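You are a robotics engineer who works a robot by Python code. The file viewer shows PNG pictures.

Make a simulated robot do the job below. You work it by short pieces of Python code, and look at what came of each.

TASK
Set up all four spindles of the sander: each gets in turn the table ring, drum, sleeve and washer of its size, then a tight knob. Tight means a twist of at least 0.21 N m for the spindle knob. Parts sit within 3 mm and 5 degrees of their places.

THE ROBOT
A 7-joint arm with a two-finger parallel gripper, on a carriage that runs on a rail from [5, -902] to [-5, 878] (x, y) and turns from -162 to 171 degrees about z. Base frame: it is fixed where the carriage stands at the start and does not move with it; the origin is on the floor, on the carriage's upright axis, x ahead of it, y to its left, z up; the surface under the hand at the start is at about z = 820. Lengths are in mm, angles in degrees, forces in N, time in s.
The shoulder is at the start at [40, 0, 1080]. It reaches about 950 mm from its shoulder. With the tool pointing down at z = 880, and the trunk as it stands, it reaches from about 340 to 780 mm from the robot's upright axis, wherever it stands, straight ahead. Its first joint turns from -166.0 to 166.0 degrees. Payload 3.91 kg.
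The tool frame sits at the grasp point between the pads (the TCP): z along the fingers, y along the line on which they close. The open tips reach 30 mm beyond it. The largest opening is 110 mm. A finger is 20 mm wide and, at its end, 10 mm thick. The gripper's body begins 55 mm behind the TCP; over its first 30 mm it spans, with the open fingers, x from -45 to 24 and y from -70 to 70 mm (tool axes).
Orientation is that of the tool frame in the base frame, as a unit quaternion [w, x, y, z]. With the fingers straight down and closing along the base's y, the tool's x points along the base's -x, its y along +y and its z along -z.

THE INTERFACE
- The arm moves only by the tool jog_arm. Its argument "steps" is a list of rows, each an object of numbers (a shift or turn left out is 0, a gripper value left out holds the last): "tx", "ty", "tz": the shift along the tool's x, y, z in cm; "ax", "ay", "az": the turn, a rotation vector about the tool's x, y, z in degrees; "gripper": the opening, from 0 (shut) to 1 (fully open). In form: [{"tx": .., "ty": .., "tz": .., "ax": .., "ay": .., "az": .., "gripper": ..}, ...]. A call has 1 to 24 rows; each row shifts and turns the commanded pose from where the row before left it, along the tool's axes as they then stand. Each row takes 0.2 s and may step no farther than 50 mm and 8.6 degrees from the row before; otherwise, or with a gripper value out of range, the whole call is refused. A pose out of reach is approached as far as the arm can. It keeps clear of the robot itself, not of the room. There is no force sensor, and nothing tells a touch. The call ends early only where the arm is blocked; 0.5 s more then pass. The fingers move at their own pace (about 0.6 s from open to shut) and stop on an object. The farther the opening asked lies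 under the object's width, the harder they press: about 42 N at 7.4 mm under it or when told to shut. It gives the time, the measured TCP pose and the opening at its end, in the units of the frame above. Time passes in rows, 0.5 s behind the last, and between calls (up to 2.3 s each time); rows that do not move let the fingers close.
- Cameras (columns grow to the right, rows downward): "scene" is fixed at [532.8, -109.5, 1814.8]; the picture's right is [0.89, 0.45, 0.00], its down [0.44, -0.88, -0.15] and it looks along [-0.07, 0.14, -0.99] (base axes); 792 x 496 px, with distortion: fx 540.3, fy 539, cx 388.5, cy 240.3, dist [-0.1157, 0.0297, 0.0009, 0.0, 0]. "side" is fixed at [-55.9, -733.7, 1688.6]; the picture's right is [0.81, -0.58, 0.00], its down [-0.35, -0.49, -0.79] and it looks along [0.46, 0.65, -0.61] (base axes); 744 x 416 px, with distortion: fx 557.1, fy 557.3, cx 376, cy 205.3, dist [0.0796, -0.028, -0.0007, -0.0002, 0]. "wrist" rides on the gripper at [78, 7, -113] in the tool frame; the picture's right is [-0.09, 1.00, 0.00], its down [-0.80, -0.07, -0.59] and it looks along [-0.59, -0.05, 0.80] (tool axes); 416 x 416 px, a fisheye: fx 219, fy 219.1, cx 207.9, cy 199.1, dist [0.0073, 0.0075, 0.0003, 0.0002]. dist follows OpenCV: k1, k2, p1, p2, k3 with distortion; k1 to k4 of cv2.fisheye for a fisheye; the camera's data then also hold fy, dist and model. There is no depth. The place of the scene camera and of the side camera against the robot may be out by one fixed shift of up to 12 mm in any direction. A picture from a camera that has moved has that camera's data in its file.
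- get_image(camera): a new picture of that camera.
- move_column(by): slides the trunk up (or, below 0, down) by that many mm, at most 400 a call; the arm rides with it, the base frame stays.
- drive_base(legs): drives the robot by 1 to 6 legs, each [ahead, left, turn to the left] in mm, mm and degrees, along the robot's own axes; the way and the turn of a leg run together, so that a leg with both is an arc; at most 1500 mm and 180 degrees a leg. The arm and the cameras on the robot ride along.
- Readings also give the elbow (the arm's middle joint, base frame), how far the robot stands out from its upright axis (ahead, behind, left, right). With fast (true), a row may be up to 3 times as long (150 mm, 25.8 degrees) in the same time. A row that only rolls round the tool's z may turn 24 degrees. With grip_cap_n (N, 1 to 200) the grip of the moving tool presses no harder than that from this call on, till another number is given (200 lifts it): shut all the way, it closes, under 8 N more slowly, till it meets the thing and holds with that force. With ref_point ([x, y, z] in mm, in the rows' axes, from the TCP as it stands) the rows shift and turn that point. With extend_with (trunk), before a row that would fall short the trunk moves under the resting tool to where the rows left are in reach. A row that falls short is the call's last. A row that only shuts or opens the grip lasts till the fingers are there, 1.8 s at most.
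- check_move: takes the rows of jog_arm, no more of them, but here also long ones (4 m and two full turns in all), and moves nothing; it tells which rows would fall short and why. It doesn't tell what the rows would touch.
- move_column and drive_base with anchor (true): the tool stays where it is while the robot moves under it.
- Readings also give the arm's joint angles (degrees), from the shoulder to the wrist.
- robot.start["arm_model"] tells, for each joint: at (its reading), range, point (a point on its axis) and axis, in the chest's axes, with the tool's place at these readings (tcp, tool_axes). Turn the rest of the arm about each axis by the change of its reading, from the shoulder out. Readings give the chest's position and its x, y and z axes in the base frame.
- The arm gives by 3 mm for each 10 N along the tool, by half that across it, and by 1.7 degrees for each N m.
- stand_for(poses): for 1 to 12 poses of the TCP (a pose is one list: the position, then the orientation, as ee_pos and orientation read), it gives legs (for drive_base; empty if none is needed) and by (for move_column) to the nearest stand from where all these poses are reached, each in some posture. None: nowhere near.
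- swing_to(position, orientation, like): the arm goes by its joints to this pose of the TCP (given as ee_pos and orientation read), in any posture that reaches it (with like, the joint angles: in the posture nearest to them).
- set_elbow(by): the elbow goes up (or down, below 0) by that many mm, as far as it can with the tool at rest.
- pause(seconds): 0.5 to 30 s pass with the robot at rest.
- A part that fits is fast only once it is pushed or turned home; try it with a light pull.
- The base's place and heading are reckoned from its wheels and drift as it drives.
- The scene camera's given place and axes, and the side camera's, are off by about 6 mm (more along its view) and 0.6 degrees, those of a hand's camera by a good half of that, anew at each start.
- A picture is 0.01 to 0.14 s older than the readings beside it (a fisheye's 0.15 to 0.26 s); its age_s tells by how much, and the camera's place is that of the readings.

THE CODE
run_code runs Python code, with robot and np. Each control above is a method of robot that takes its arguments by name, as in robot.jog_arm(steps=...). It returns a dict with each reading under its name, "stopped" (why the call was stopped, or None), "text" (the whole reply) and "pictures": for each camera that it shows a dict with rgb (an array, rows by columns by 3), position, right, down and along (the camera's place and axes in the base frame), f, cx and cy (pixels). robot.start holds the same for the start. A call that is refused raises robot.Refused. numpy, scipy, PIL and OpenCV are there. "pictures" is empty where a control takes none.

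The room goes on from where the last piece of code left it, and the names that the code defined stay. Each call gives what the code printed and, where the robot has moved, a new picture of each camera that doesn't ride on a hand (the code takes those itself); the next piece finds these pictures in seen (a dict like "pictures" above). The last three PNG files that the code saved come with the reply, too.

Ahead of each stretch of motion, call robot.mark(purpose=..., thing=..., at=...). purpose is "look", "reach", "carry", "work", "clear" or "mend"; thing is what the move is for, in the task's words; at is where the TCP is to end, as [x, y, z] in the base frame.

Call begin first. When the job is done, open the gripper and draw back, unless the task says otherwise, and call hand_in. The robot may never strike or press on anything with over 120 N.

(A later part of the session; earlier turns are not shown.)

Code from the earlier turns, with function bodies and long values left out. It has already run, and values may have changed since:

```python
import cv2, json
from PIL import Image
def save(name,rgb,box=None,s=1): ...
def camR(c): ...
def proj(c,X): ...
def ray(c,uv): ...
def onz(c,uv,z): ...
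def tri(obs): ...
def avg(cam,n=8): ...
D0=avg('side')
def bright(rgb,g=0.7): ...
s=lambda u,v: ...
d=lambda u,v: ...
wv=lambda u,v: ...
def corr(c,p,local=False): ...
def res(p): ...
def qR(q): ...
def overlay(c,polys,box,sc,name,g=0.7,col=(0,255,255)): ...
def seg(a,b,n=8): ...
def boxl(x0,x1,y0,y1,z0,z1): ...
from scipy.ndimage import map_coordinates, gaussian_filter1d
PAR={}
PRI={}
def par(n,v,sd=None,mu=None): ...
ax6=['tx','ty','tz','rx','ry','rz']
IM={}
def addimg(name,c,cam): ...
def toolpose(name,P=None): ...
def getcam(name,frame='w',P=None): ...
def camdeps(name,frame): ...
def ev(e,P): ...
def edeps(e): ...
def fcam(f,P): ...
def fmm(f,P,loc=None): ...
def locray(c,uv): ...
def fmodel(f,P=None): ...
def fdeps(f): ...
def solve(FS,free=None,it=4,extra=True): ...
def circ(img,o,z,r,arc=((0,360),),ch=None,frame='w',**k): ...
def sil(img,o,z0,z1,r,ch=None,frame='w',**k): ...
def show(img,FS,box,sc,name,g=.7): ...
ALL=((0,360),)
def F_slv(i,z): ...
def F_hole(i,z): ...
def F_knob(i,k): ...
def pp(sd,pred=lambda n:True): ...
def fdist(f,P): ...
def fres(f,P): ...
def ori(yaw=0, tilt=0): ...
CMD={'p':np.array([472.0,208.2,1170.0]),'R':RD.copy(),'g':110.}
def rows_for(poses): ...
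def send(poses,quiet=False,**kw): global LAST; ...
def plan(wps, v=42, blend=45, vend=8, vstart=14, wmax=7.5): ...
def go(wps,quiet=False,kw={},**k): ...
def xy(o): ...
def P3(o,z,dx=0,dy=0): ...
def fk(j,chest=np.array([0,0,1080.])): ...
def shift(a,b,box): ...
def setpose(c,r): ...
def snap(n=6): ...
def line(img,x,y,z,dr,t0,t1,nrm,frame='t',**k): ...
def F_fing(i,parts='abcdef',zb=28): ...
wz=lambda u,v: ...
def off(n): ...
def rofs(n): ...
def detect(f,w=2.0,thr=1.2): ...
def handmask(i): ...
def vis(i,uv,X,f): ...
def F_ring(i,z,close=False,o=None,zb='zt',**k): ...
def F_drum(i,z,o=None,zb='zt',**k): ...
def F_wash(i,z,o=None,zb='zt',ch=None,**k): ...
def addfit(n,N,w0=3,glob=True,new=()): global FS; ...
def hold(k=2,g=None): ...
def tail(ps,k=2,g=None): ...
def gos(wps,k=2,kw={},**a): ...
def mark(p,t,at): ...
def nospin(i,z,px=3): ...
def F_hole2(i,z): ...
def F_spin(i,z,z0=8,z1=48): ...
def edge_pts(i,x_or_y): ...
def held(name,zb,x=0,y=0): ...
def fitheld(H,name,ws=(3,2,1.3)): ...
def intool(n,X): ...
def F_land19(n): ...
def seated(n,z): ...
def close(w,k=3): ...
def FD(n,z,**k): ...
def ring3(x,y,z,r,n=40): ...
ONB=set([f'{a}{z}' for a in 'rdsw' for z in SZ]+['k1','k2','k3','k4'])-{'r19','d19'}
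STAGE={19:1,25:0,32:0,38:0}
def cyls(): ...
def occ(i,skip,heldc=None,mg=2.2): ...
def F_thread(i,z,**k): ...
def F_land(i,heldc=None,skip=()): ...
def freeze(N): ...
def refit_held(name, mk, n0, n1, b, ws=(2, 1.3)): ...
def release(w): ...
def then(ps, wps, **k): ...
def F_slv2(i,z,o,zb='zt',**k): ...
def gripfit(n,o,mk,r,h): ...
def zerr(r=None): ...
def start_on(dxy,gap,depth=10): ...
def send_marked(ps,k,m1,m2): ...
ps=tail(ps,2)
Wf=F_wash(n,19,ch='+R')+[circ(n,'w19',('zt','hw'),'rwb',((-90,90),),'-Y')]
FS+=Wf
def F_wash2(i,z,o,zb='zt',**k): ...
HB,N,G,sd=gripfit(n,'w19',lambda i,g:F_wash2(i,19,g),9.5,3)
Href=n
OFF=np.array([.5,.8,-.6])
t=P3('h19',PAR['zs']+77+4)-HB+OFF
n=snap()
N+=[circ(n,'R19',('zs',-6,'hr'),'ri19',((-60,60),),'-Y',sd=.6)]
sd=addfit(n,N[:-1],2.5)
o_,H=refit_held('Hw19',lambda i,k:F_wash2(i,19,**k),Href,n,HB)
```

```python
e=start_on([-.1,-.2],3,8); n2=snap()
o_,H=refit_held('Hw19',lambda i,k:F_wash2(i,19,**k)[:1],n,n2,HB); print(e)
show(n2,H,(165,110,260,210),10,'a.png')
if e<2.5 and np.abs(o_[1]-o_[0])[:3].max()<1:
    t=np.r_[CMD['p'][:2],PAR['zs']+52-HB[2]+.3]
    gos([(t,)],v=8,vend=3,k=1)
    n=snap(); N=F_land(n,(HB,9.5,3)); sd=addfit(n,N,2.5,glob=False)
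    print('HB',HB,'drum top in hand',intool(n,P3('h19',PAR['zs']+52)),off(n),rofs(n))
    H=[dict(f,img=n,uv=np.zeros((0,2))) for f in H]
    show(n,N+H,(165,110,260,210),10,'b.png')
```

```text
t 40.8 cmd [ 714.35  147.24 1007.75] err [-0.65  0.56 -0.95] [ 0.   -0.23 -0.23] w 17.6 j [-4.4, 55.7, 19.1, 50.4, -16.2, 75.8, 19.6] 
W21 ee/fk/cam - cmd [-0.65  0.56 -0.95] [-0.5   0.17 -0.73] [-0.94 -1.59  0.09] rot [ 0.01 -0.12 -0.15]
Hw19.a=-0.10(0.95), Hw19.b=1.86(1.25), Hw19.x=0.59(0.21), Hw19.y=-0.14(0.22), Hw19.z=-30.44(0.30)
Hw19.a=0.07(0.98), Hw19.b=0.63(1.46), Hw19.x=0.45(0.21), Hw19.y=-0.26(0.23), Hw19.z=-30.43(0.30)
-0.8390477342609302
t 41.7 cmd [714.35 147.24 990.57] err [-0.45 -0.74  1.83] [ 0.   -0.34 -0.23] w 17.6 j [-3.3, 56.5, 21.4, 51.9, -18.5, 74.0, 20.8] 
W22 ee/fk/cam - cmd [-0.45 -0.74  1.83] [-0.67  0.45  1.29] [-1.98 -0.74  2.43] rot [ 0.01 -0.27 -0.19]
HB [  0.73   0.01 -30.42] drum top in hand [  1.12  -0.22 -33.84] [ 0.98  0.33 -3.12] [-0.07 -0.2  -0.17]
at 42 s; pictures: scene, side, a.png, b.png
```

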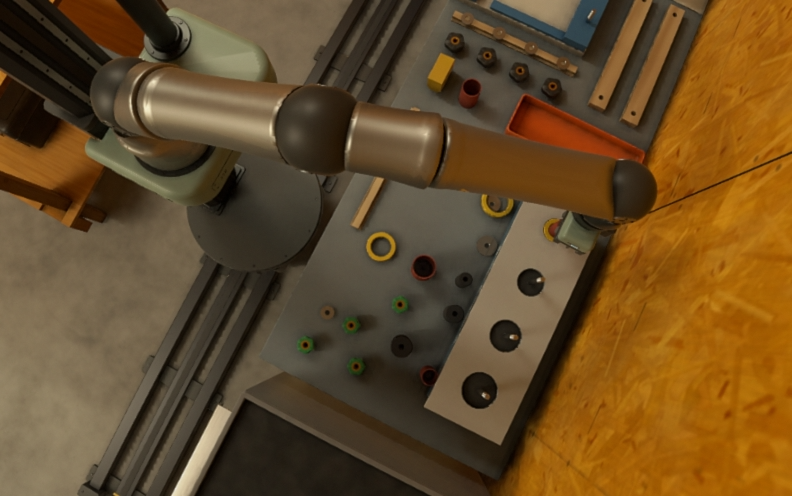

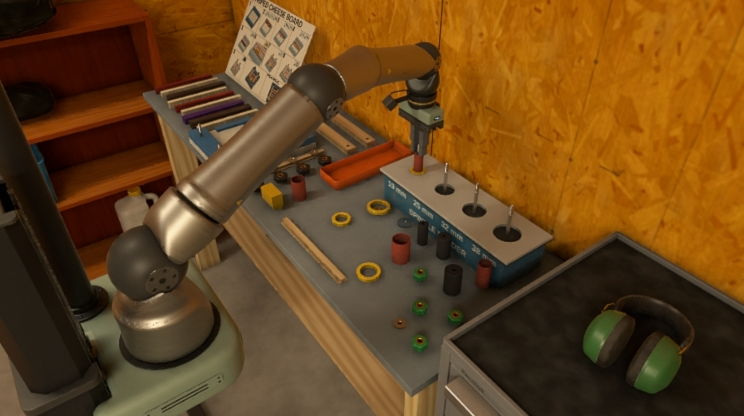

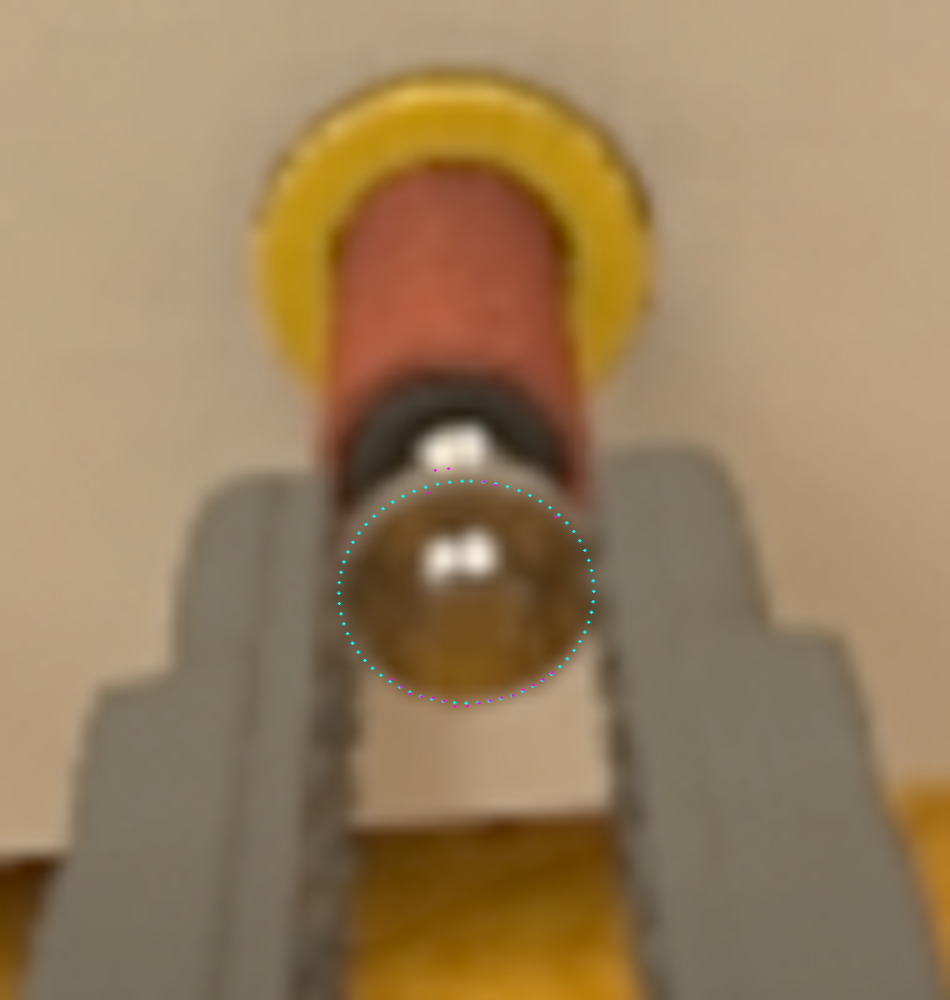

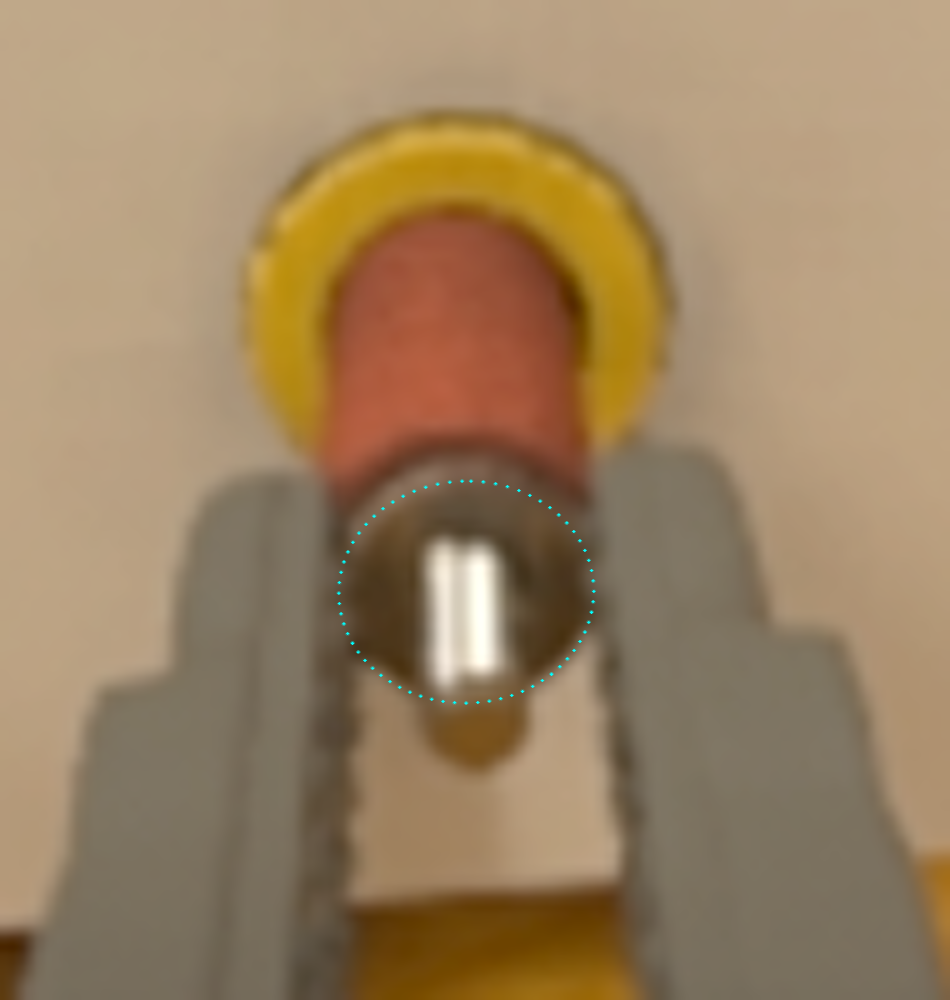

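```python
for k,a in enumerate(ax6): PRI['W22.'+a]=(0,1.5 if k<3 else .2)
def rect(i,c0,z,half=26,sc=8,frame='w'):
    g=(np.arange(2*half*sc)+.5)/sc-half
    Yy,Xx=np.meshgrid(-g,-g)     # up = +x, left = +y
    X=np.c_[(c0[0]+Xx).ravel(),(c0[1]+Yy).ravel(),np.full(Xx.size,z)]
    uv=proj(getcam(i,frame),X).astype(np.float32).reshape(*Xx.shape,2)
    return cv2.remap(bright(IM[i]['rgb']),uv[...,0],uv[...,1],cv2.INTER_CUBIC)
zk=PAR['zt']+19
rows=[np.hstack([rect('S0',xy(k),zk,sc=6) for k in('k1','k2','k3','k4')]),np.hstack([rect(i,xy(k),zk,sc=6) for i,k in(('W10','k1'),('W18','k2'),('W18','k3'),('W0','k4'))]),np.hstack([rect(i,xy(k),zk,sc=6) for i,k in(('W11','k1'),('W19','k2'),('W1','k3'),('W10','k2'))])]
Image.fromarray(np.vstack(rows)).save('a.png')
save('b.png',bright(D0['rgb']),(400,255,470,360),10)
print(PAR['hk'],PAR['rkb'],PAR['rkh'])
```

```text
21.30188762203618 7.946890196709709 3.7428158457413545
at 42 s; pictures: a.png, b.png
```

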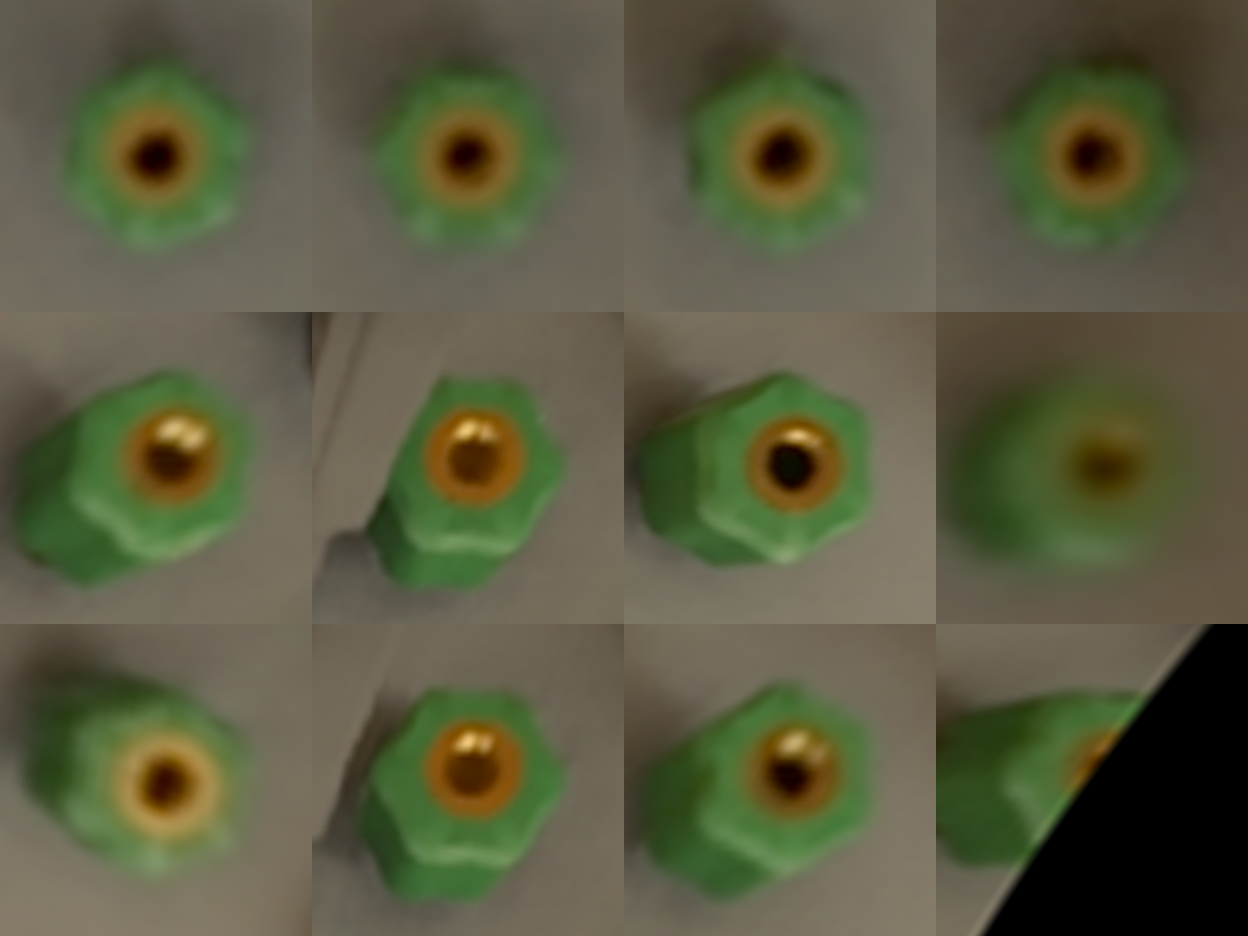

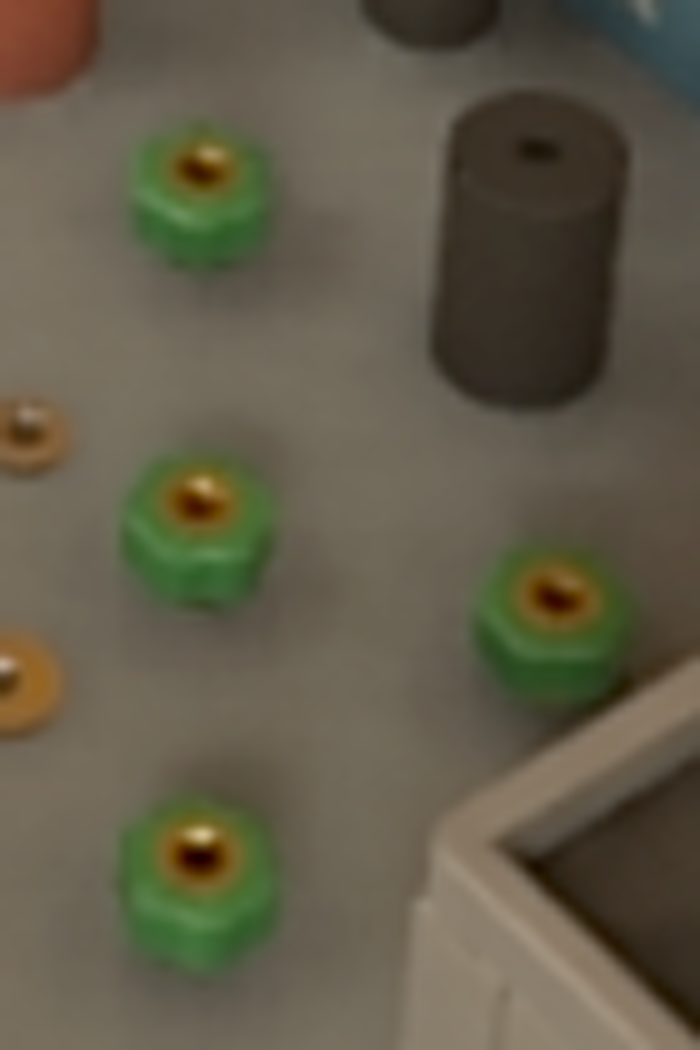

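```python
def hexang(i,c0,z,r0=12.5,r1=17.5,arc=None,frame='w'):
    a=np.radians(np.arange(0,360,2.)); rr=np.linspace(r0,r1,12)
    X=np.array([[c0[0]+r*np.cos(t),c0[1]+r*np.sin(t),z] for t in a for r in rr]); uv=proj(getcam(i,frame),X)
    L=IM[i]['lin']; g=map_coordinates(L[...,1]-L[...,0],[uv[:,1],uv[:,0]],order=1).reshape(len(a),-1).mean(1)
    h=np.sum(g*np.exp(6j*a)); return np.degrees(np.angle(h))/6,abs(h)/len(a)
for k in('k1','k2','k3','k4'): print(k,xy(k),hexang('S0',xy(k),PAR['zt']+17))
# wall from its seam
c1=getcam('W11'); c2=getcam('S0')
a=ray(c1,[wz(820,578)])[0]; b=ray(c2,[[160+1250/2.5,180+66/2.5]])[0]
tt=np.linalg.solve(np.c_[a[:2],-b[:2]],(c2['position']-c1['position'])[:2]); print('wall',c1['position']+a*tt[0])
for st in ([dict(az=20,tz=.01)],[dict(az=20,tx=.01)]):
    print(robot.check_move(steps=st)['text'])
STAGE[19]=4
yaw=hexang('S0',xy('k1'),PAR['zt']+17)[0]
t=P3('k1',PAR['zt']+30+5.5)+np.array([.3,-.3,-.7])
mark('reach','spindle knob',t)
ps=then(hold(1,30.)+hold(1),[(CMD['p']+[-22,0,22],None,36),(np.r_[t[:2]+[4,6],975],ori(yaw),43),(t,None,43)],blend=[20,55],vend=4)
ps=tail(ps,1); ps=tail(ps,1,23.); ps=tail(ps,2)
send(ps)
n=snap(); ONB.discard('k1')
save('a.png',bright(IM[n]['rgb']),(160,120,265,220),10)
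HB,N,G,sd=gripfit(n,'k1',lambda i,g:[dict(f,sd=.35) for f in F_knob(i,g)],16,21); Href=n
show(n,N+G,(160,120,265,220),10,'b.png');
```

```text
k1 [535.07 -84.97] (np.float64(-8.75421126817678), np.float64(1.61998087106034))
k2 [ 473.83 -158.62] (np.float64(27.732048692486316), np.float64(1.4253017520277427))
k3 [ 417.08 -226.88] (np.float64(1.8810959525681847), np.float64(1.2167012584278443))
k4 [ 515.4  -218.82] (np.float64(24.134423720870476), np.float64(0.9342874613856021))
wall [835.74 236.57 895.11]
every row is in reach
every row is in reach
t 46.2 cmd [535.37 -85.27 853.92] err [ 0.23 -1.83  2.38] [-0.21  0.25  0.15] w 29.9 j [21.5, 41.9, 15.0, 106.6, -18.4, 33.9, 13.9] 
W23 ee/fk/cam - cmd [ 0.23 -1.83  2.38] [-0.3  -1.05 -0.31] [-2.17 -1.29  0.44] rot [-0.18  0.2   0.13]
bottom in hand [  0.31   0.02 -35.24] off [ 0.44  1.01 -0.43] [-0.19  0.15  0.13] [np.float64(0.08), np.float64(0.24)]
at 46 s; pictures: scene, side, a.png, b.png
```

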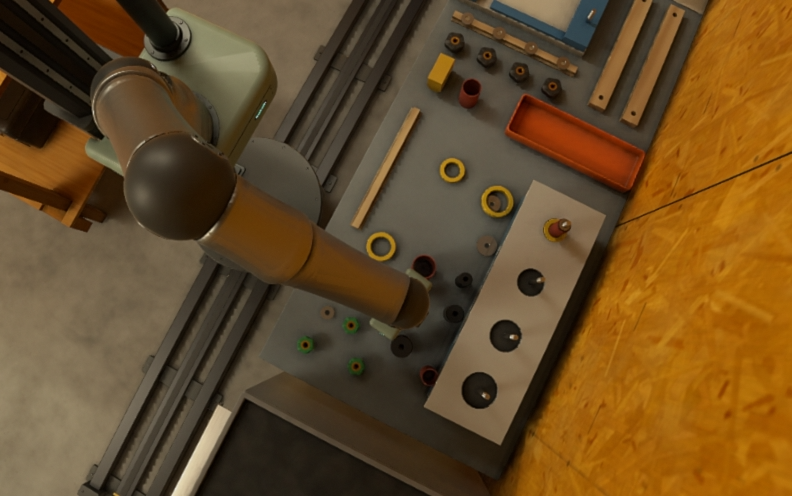

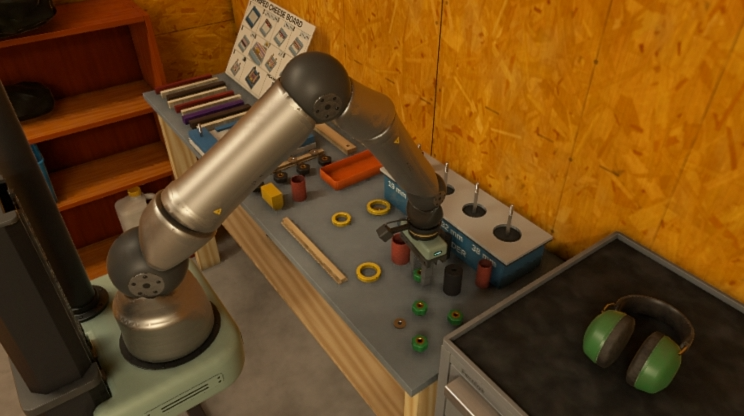

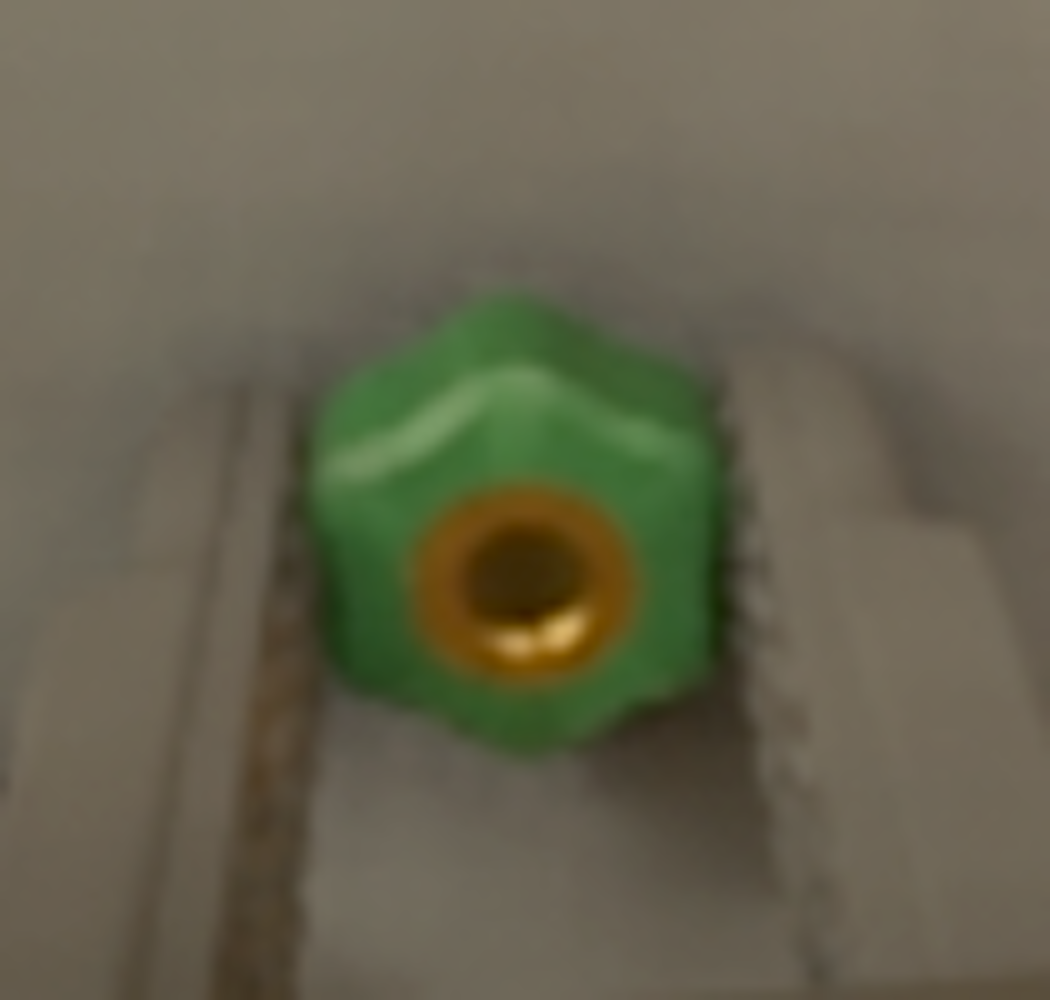

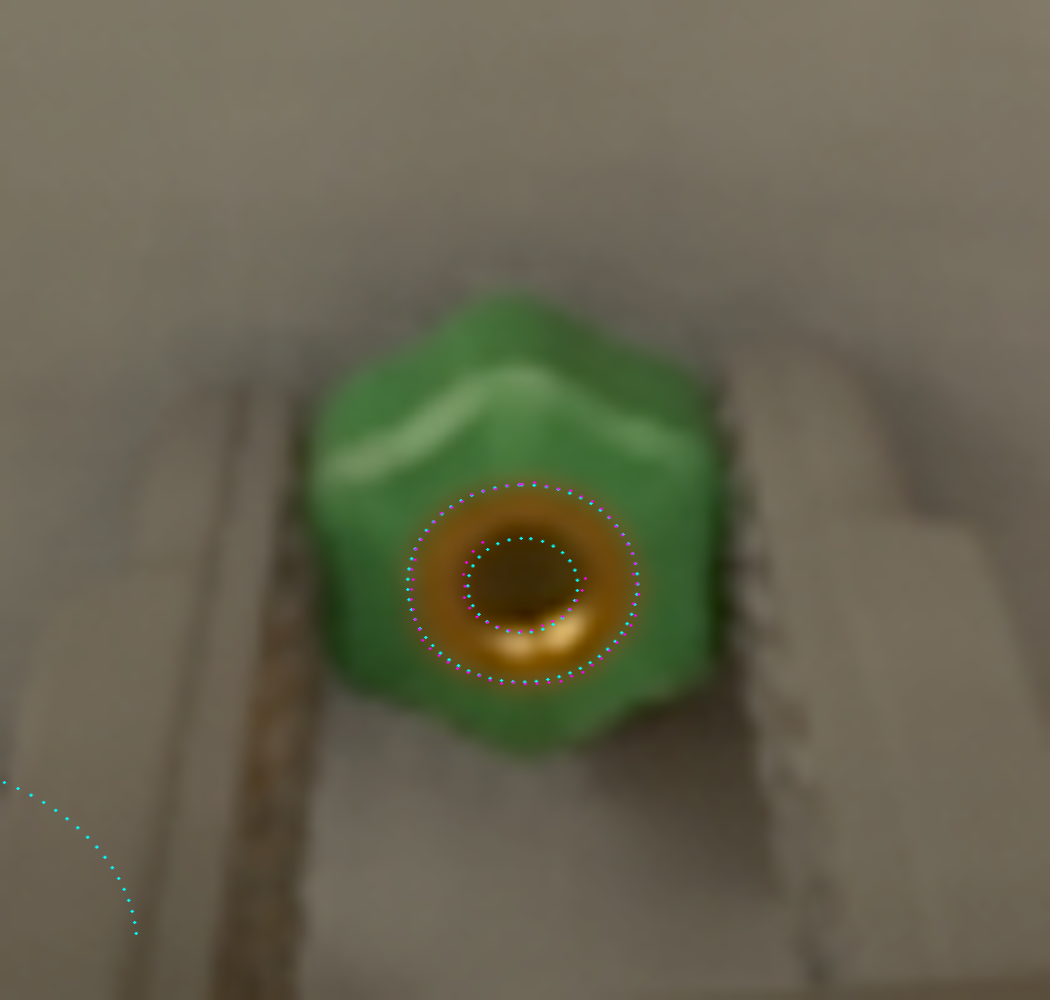

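```python
FS[:]=[f for f in FS if not(f['r']=='rkh')]
def F_knob(i,k,zb='zt',**kw):
    kw.pop('o',None); return [circ(i,k,(zb,'hk'),'rkb',ALL,'+red',sd=.35,**kw)]
# the sander's table edges as further landmarks
par('sd.xf',644.5);par('sd.yl',211.5);par('sd.xb',785);par('sd.yr',-218);par('sd.a',.22,1)
_fmm=fmm
def fmm(f,P,loc=None):
    if 'ang' in f:
        a=np.radians(P['sd.a']+f['ang']); f['dir']=np.array([np.cos(a),np.sin(a),0])
    return _fmm(f,P,loc)
_fdeps=fdeps
def fdeps(f): return _fdeps(f)+(['sd.a'] if 'ang' in f else [])
def F_edges(i,heldc=None):
    L=[]; m=occ(i,[],heldc); c=getcam(i)
    def mk(x,y,ang,t0,t1,nrm):
        a=np.radians(PAR['sd.a']+ang); f=dict(line(i,x,y,'zs',[np.cos(a),np.sin(a),0],t0,t1,nrm,frame='w',n=24),o='sd',ch='+Y',ang=ang,sd=.35)
        f['mask']=lambda uv,X: m(uv,X)&(np.linalg.norm(X-c['position'],axis=1)<380); return f
    o=c['position']
    if o[0]>648: L+=[mk('sd.xf',0,90,-210,0,[-1,0,0]),mk('sd.xf',0,90,0,205,[-1,0,0])]
    if o[1]<208: L.append(mk(715,'sd.yl',0,-64,64,[0,1,0]))
    if o[1]>-214: L.append(mk(715,'sd.yr',0,-64,64,[0,-1,0]))
    return L
E=[]
for i in ('W6','W7','W8','W11','W15','W20'): E+=[f for f in F_edges(i)+[dict(line(i,'sd.xf',0,'zs',[0,1,0],-40,205,[-1,0,0],frame='w',n=24),o='sd',ch='+Y',ang=90,sd=.5)] if f['y']!='sd.yr']
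E+=F_edges('S0')[:0]
for w_ in (3,1.3):
    for f in E: detect(f,w_)
    solve(E,lambda k:k[:3]=='sd.',extra=False)
FS+=E; sd=solve(FS,it=2); pp(sd,lambda k:k[:3] in('sd.','hk','rkb','zt','zs','wri','h19'))
HB=intool(Href,P3('gk1',PAR['zt'])); print(HB)
FL=np.diag([-1.,1,-1])
def tcp_for(X,R,b): return np.array(X)-R@FL@b
R=ori(120); OFF=np.array([.5,.6,-.3])
t=tcp_for(P3('h19',PAR['zs']+77+4),R,HB)+OFF
mark('carry','spindle knob',t-[0,0,8])
ps=tail(plan([(CMD['p']+[8,8,150],ori(15)),(t+[0,0,26],ori(112)),(t,R)],blend=[100,22],vend=5,wmax=8.2),2)
print(len(ps),robot.check_move(steps=rows_for(ps[:24]))['text'])
send(ps)
n=snap()
save('b.png',bright(IM[n]['rgb']),(0,0,416,260),3);save('a.png',bright(IM[n]['rgb']),(160,100,265,205),10)
```

```text
h19.x=714.63(0.31), h19.y=146.66(0.24), hk=21.50(0.18), rkb=7.99(0.04), sd.a=0.34(0.06), sd.xf=645.04(0.27), sd.yl=212.18(0.26), wrist.rx=-0.14(0.05), wrist.ry=-0.38(0.05), wrist.rz=-0.07(0.03), wrist.tx=-3.75(0.14), wrist.ty=2.16(0.19), wrist.tz=-2.57(0.33), zs=907.82(0.44), zt=819.11(0.46)
[  0.3    0.09 -35.22]
20 every row is in reach
t 50.3 cmd [ 715.36  147.05 1023.74] err [-1.06 -0.15  0.06] [ 0.16  0.04 -0.26] w 29.9 j [4.2, 59.9, 43.9, 48.2, -37.2, 82.5, -92.6] 
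W24 ee/fk/cam - cmd [-1.06 -0.15  0.06] [-0.55 -1.19  0.66] [-2.36 -1.55  1.25] rot [ 0.02  0.04 -0.19]
at 50 s; pictures: scene, side, b.png, a.png
```

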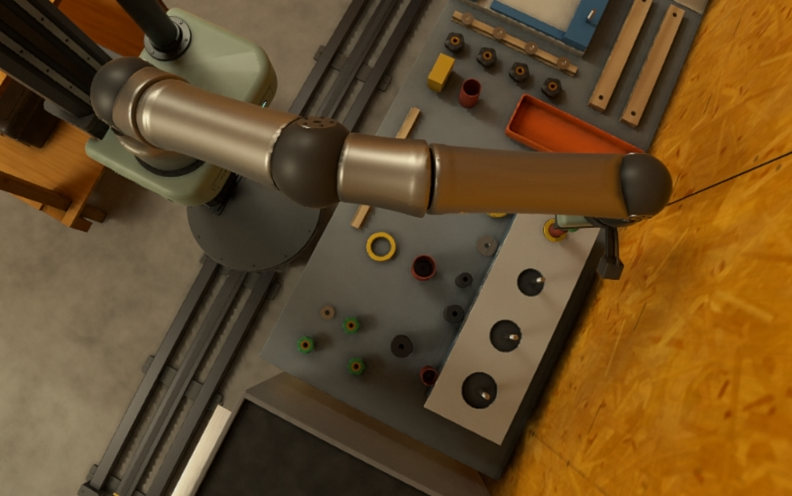

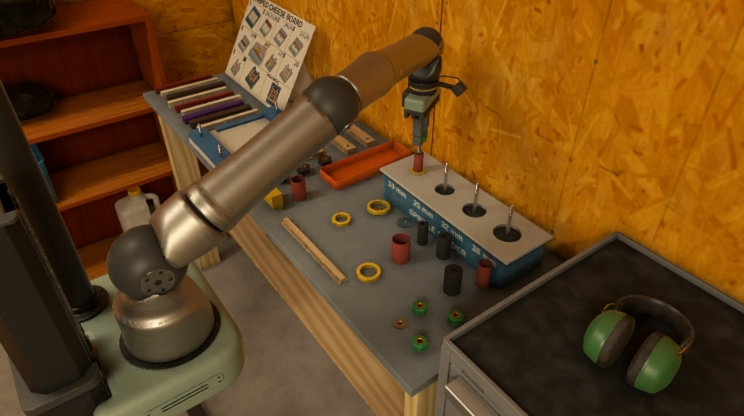

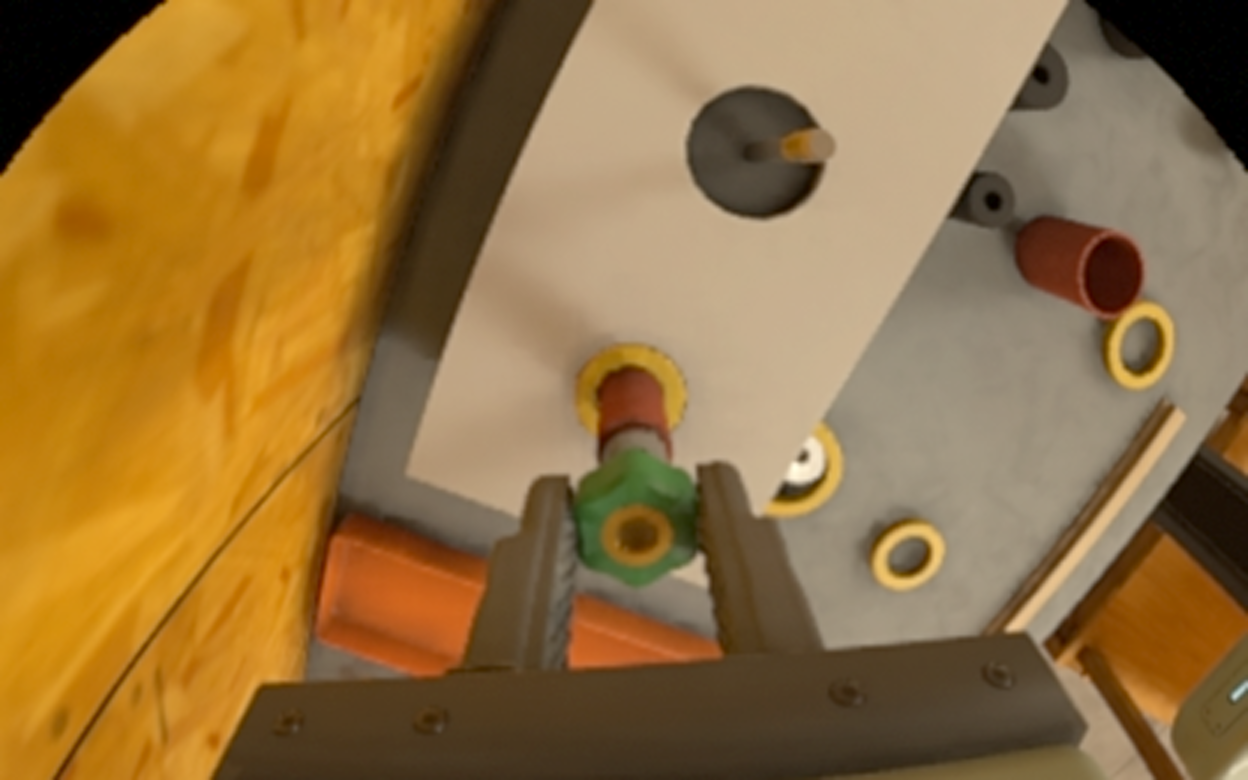

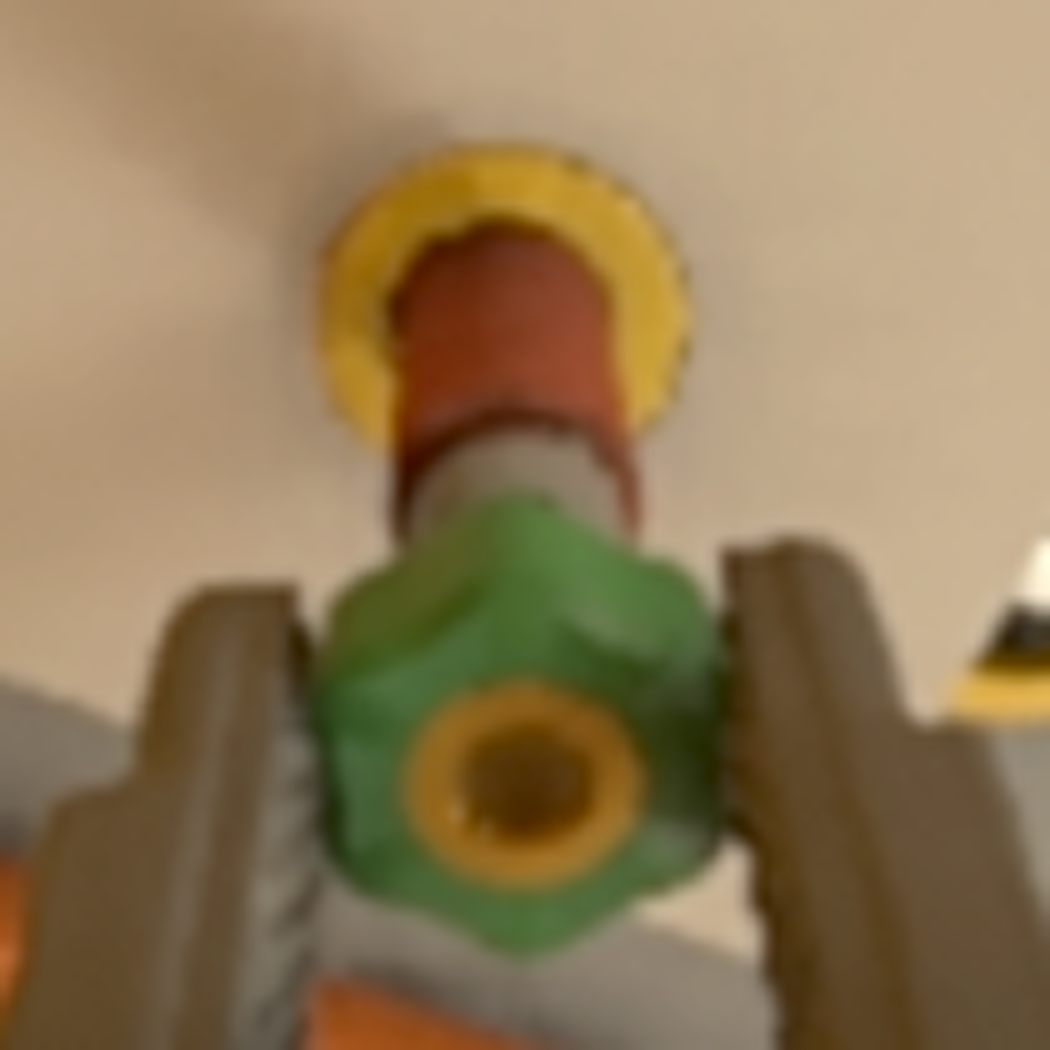

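```python
_Fe=F_edges
def F_edges(i,heldc=None):
    L=_Fe(i,heldc); c=getcam(i); m=occ(i,[],heldc)
    for t0,t1 in ((-210,0),(0,205)):
        a=np.radians(PAR['sd.a']+90)
        if c['position'][0]>700: L.append(dict(line(i,'sd.xb',0,'zs',[np.cos(a),np.sin(a),0],t0,t1,[1,0,0],frame='w',n=24),o='sd',ch='+Y',ang=90,sd=.35,mask=lambda uv,X: m(uv,X)&(np.linalg.norm(X-c['position'],axis=1)<380)))
    return L
PAR['sd.xb']=PAR['sd.xf']+140.5
def F_all(n,hc=None):
    N=F_land(n,hc)+F_edges(n,hc); c=getcam(n)
    for f in N:
        if f['o'][0]=='h' and f['r']!='rsp':
            d_=np.hypot(*(xy(f['o'])-c['position'][:2]))
            if d_<60: f['arc']=((-130,130),)
    return [f for f in N if not(f.get('z')==('zs','hth') and (c['position'][0]>f_x(f)-50))]
def f_x(f): return PAR[f['x']]
N=F_all(n,(HB,16,21))
sd=addfit(n,N,3); 
for f in N: detect(f,1.2)
sd=solve(FS,it=1); pp(sd,lambda k:k[:3] in('sd.','hk','zt','zs','wri','h19','W24'))
HB=intool(Href,P3('gk1',PAR['zt']))
o_,H=refit_held('Hk',lambda i,k:F_knob(i,k['o'],**k),Href,n,HB)
print('HB',HB,'tip in hand',intool(n,P3('h19',PAR['zs']+77)),off(n),rofs(n))
X=[circ(n,'h19',('zs',55),'rw19'),circ(n,'h19',('zs',52),'so19')]
show(n,N+H,(0,0,416,260),3,'b.png');show(n,N+H+X,(160,100,265,205),10,'a.png');
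```

```text
W24.rx=0.04(0.07), W24.ry=0.06(0.07), W24.rz=0.08(0.05), W24.tx=0.88(0.36), W24.ty=-1.28(0.30), W24.tz=1.00(0.29), h19.x=714.30(0.28), h19.y=146.76(0.23), hk=21.50(0.18), sd.a=0.34(0.06), sd.xb=785.54(0.37), sd.xf=644.79(0.25), sd.yl=212.26(0.25), wrist.rx=-0.15(0.05), wrist.ry=-0.39(0.05), wrist.rz=-0.07(0.03), wrist.tx=-3.80(0.13), wrist.ty=2.20(0.18), wrist.tz=-2.87(0.33), zs=908.11(0.41), zt=819.44(0.44)
Hk.a=0.06(0.82), Hk.b=-1.17(1.46), Hk.x=0.48(0.61), Hk.y=0.04(0.31), Hk.z=-34.85(0.30)
Hk.a=0.05(0.82), Hk.b=-2.26(1.51), Hk.x=0.87(0.63), Hk.y=0.04(0.31), Hk.z=-34.78(0.30)
HB [  0.09   0.1  -34.84] tip in hand [  1.93  -0.06 -40.08] [ 0.08  2.04 -1.45] [ 0.06  0.1  -0.11]
at 50 s; pictures: b.png, a.png
```

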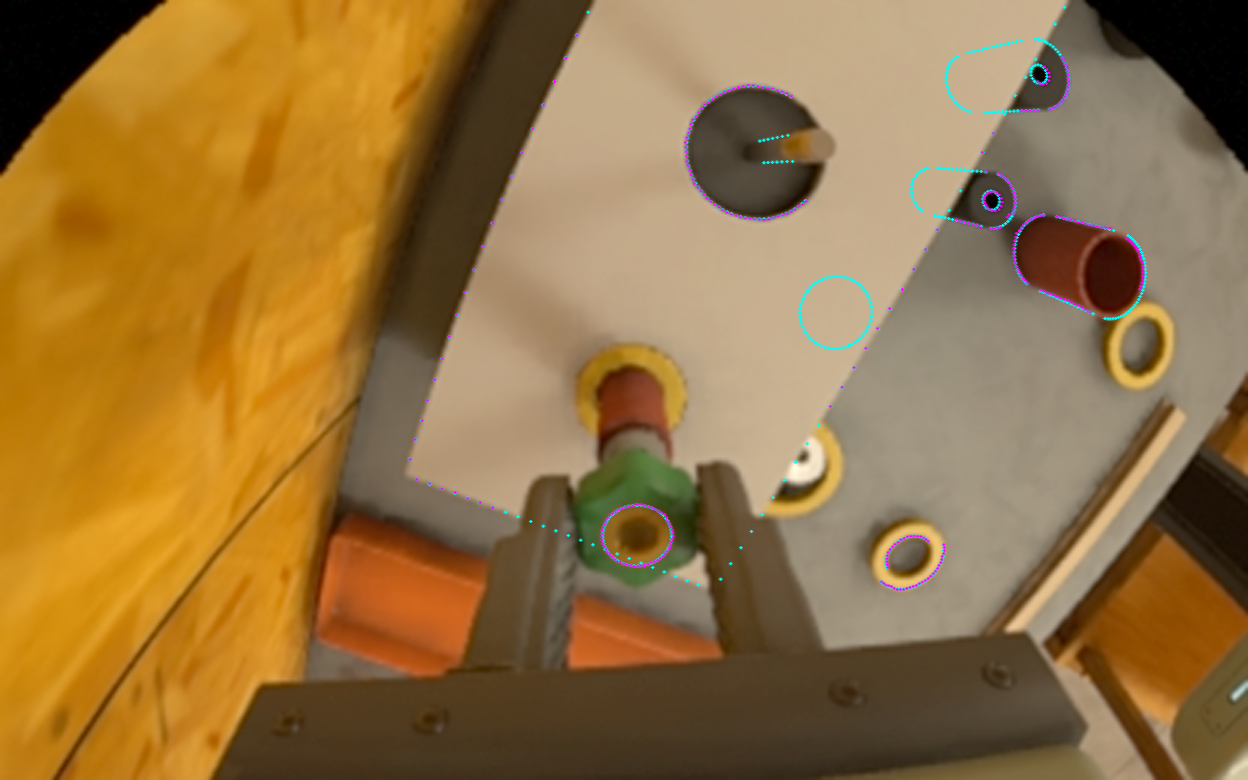

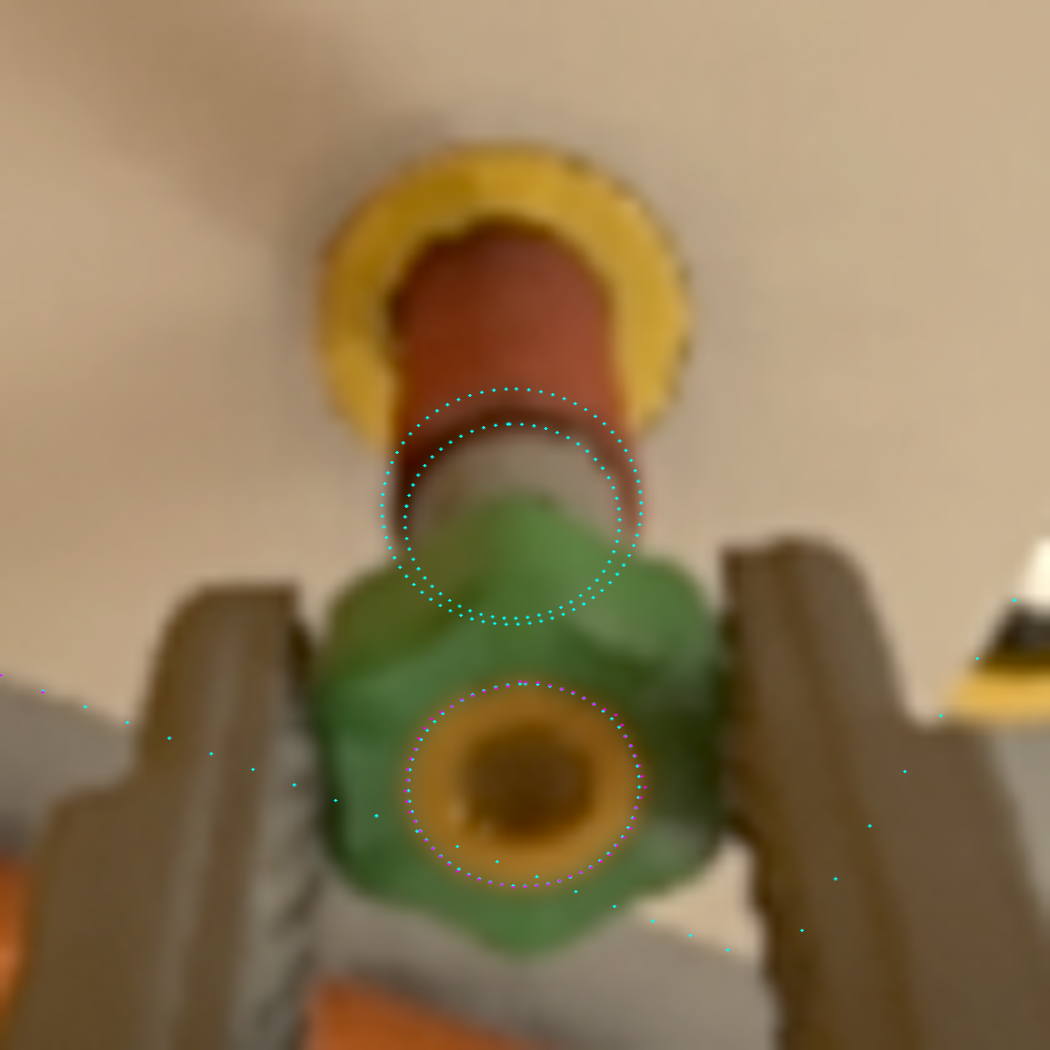

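```python
def corr_xy(n,X,b):
    p,R=toolpose(n); return (np.array(X)-(p+R@FL@b))
dv=corr_xy(n,P3('h19',PAR['zs']+77),HB); print(dv)
p=CMD['p'].copy(); R=CMD['R']; d3=np.r_[dv[:2]*.9,0]
send(tail([(p+d3+[0,0,-z],R,None) for z in (2,5,7.5,9.5)],2))
def knobstate(n,z=19,glob=False,pic=None):
    N=F_all(n,(HB,16,21)); addfit(n,N,3,glob=glob)
    k=held('Hk',HB[2],HB[0],HB[1]); PRI['Hk.a']=(0,.05);PRI['Hk.b']=(0,.05)
    p,R=toolpose(n); ax=intool(n,P3(f'h{z}',PAR['zs']+77))
    H=F_knob(n,'Hk',**k); PRI['Hk.z']=(HB[2],.01)
    for w_ in (3,1.5):
        for f in H: detect(f,w_)
        solve(H,lambda k:k[:3]=='Hk.',extra=False)
    print('knob xy in hand',xy('Hk'),'tip in hand',ax,'knob bottom below tip',round(ax[2]-HB[2],2),'off',off(n),'rot',rofs(n))
    if pic: show(n,N+H,(160,100,265,205),8,pic)
    return N,H
n=snap(); knobstate(n,pic='a.png');
```

```text
[-0.79  1.68 -5.23]
t 51.6 cmd [ 714.65  148.56 1014.24] err [ 0.75 -1.36  1.36] [ 0.11  0.2  -0.26] w 29.9 j [4.2, 60.4, 43.6, 49.0, -37.3, 81.4, -92.1] 
W25 ee/fk/cam - cmd [ 0.75 -1.36  1.36] [ 0.08 -1.35 -0.64] [-0.29 -2.64  0.27] rot [-0.02  0.11 -0.27]
knob xy in hand [ 0.04 -0.01] tip in hand [  0.03   0.91 -29.95] knob bottom below tip 4.89 off [-0.54  1.41 -0.82] rot [ 0.05  0.17 -0.26]
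at 52 s; pictures: scene, side, a.png
```

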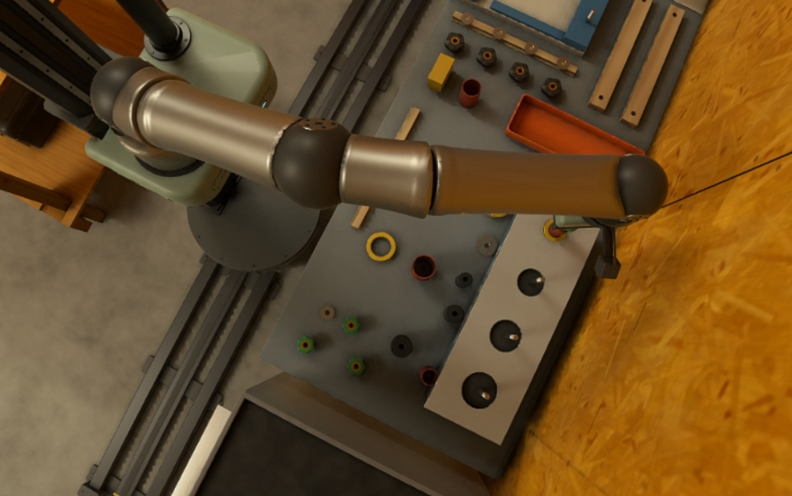

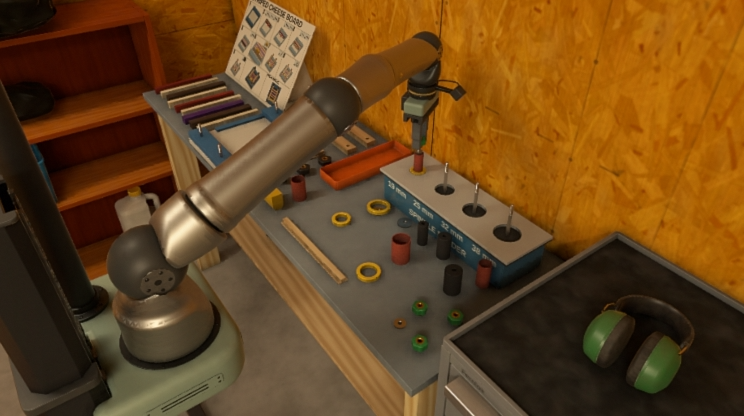

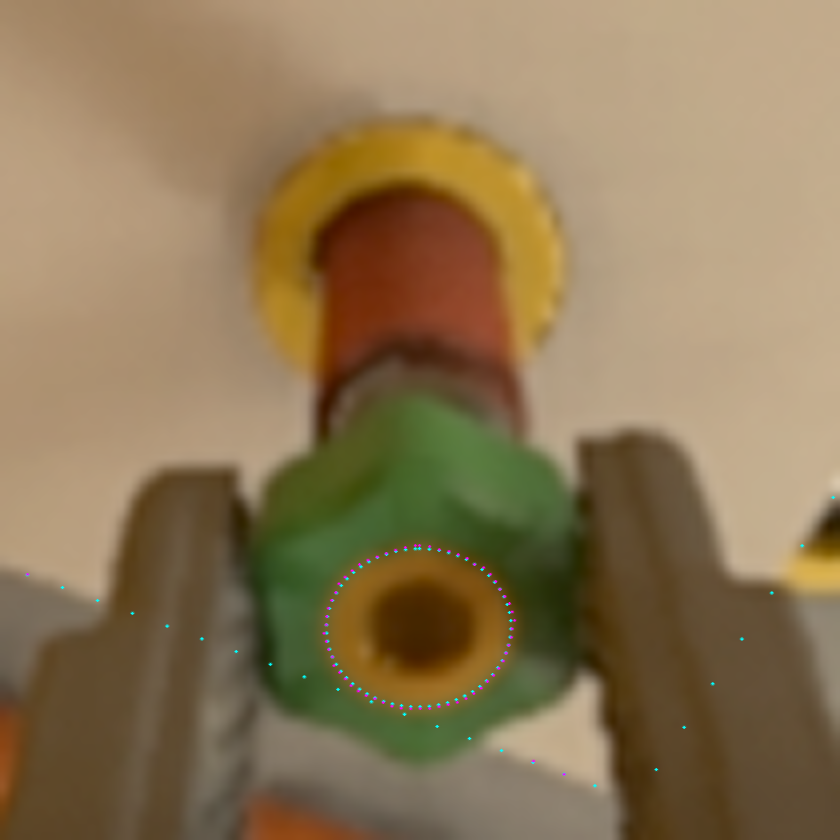

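```python
dv=corr_xy(n,P3('h19',PAR['zs']+77),HB); print(dv)
p=CMD['p'].copy(); d3=np.r_[dv[:2]*.7,0]
send(tail([(p+d3+[0,0,-z],R,None) for z in (2.5,5)],2))
n=snap(); knobstate(n,pic='a.png');
```

```text
[-0.66 -0.46  4.89]
t 52.5 cmd [ 714.19  148.24 1009.24] err [-0.09  0.86  0.56] [ 0.11  0.2  -0.26] w 29.9 j [4.3, 60.6, 43.5, 49.5, -37.4, 80.8, -92.0] 
W26 ee/fk/cam - cmd [-0.09  0.86  0.56] [ 0.46 -1.04 -0.67] [ 0.1  -1.02  0.95] rot [-0.04  0.13 -0.23]
knob xy in hand [-0.    0.02] tip in hand [  0.     1.04 -24.61] knob bottom below tip 10.24 off [-1.08  1.   -0.48] rot [ 0.06  0.16 -0.25]
at 53 s; pictures: scene, side, a.png
```

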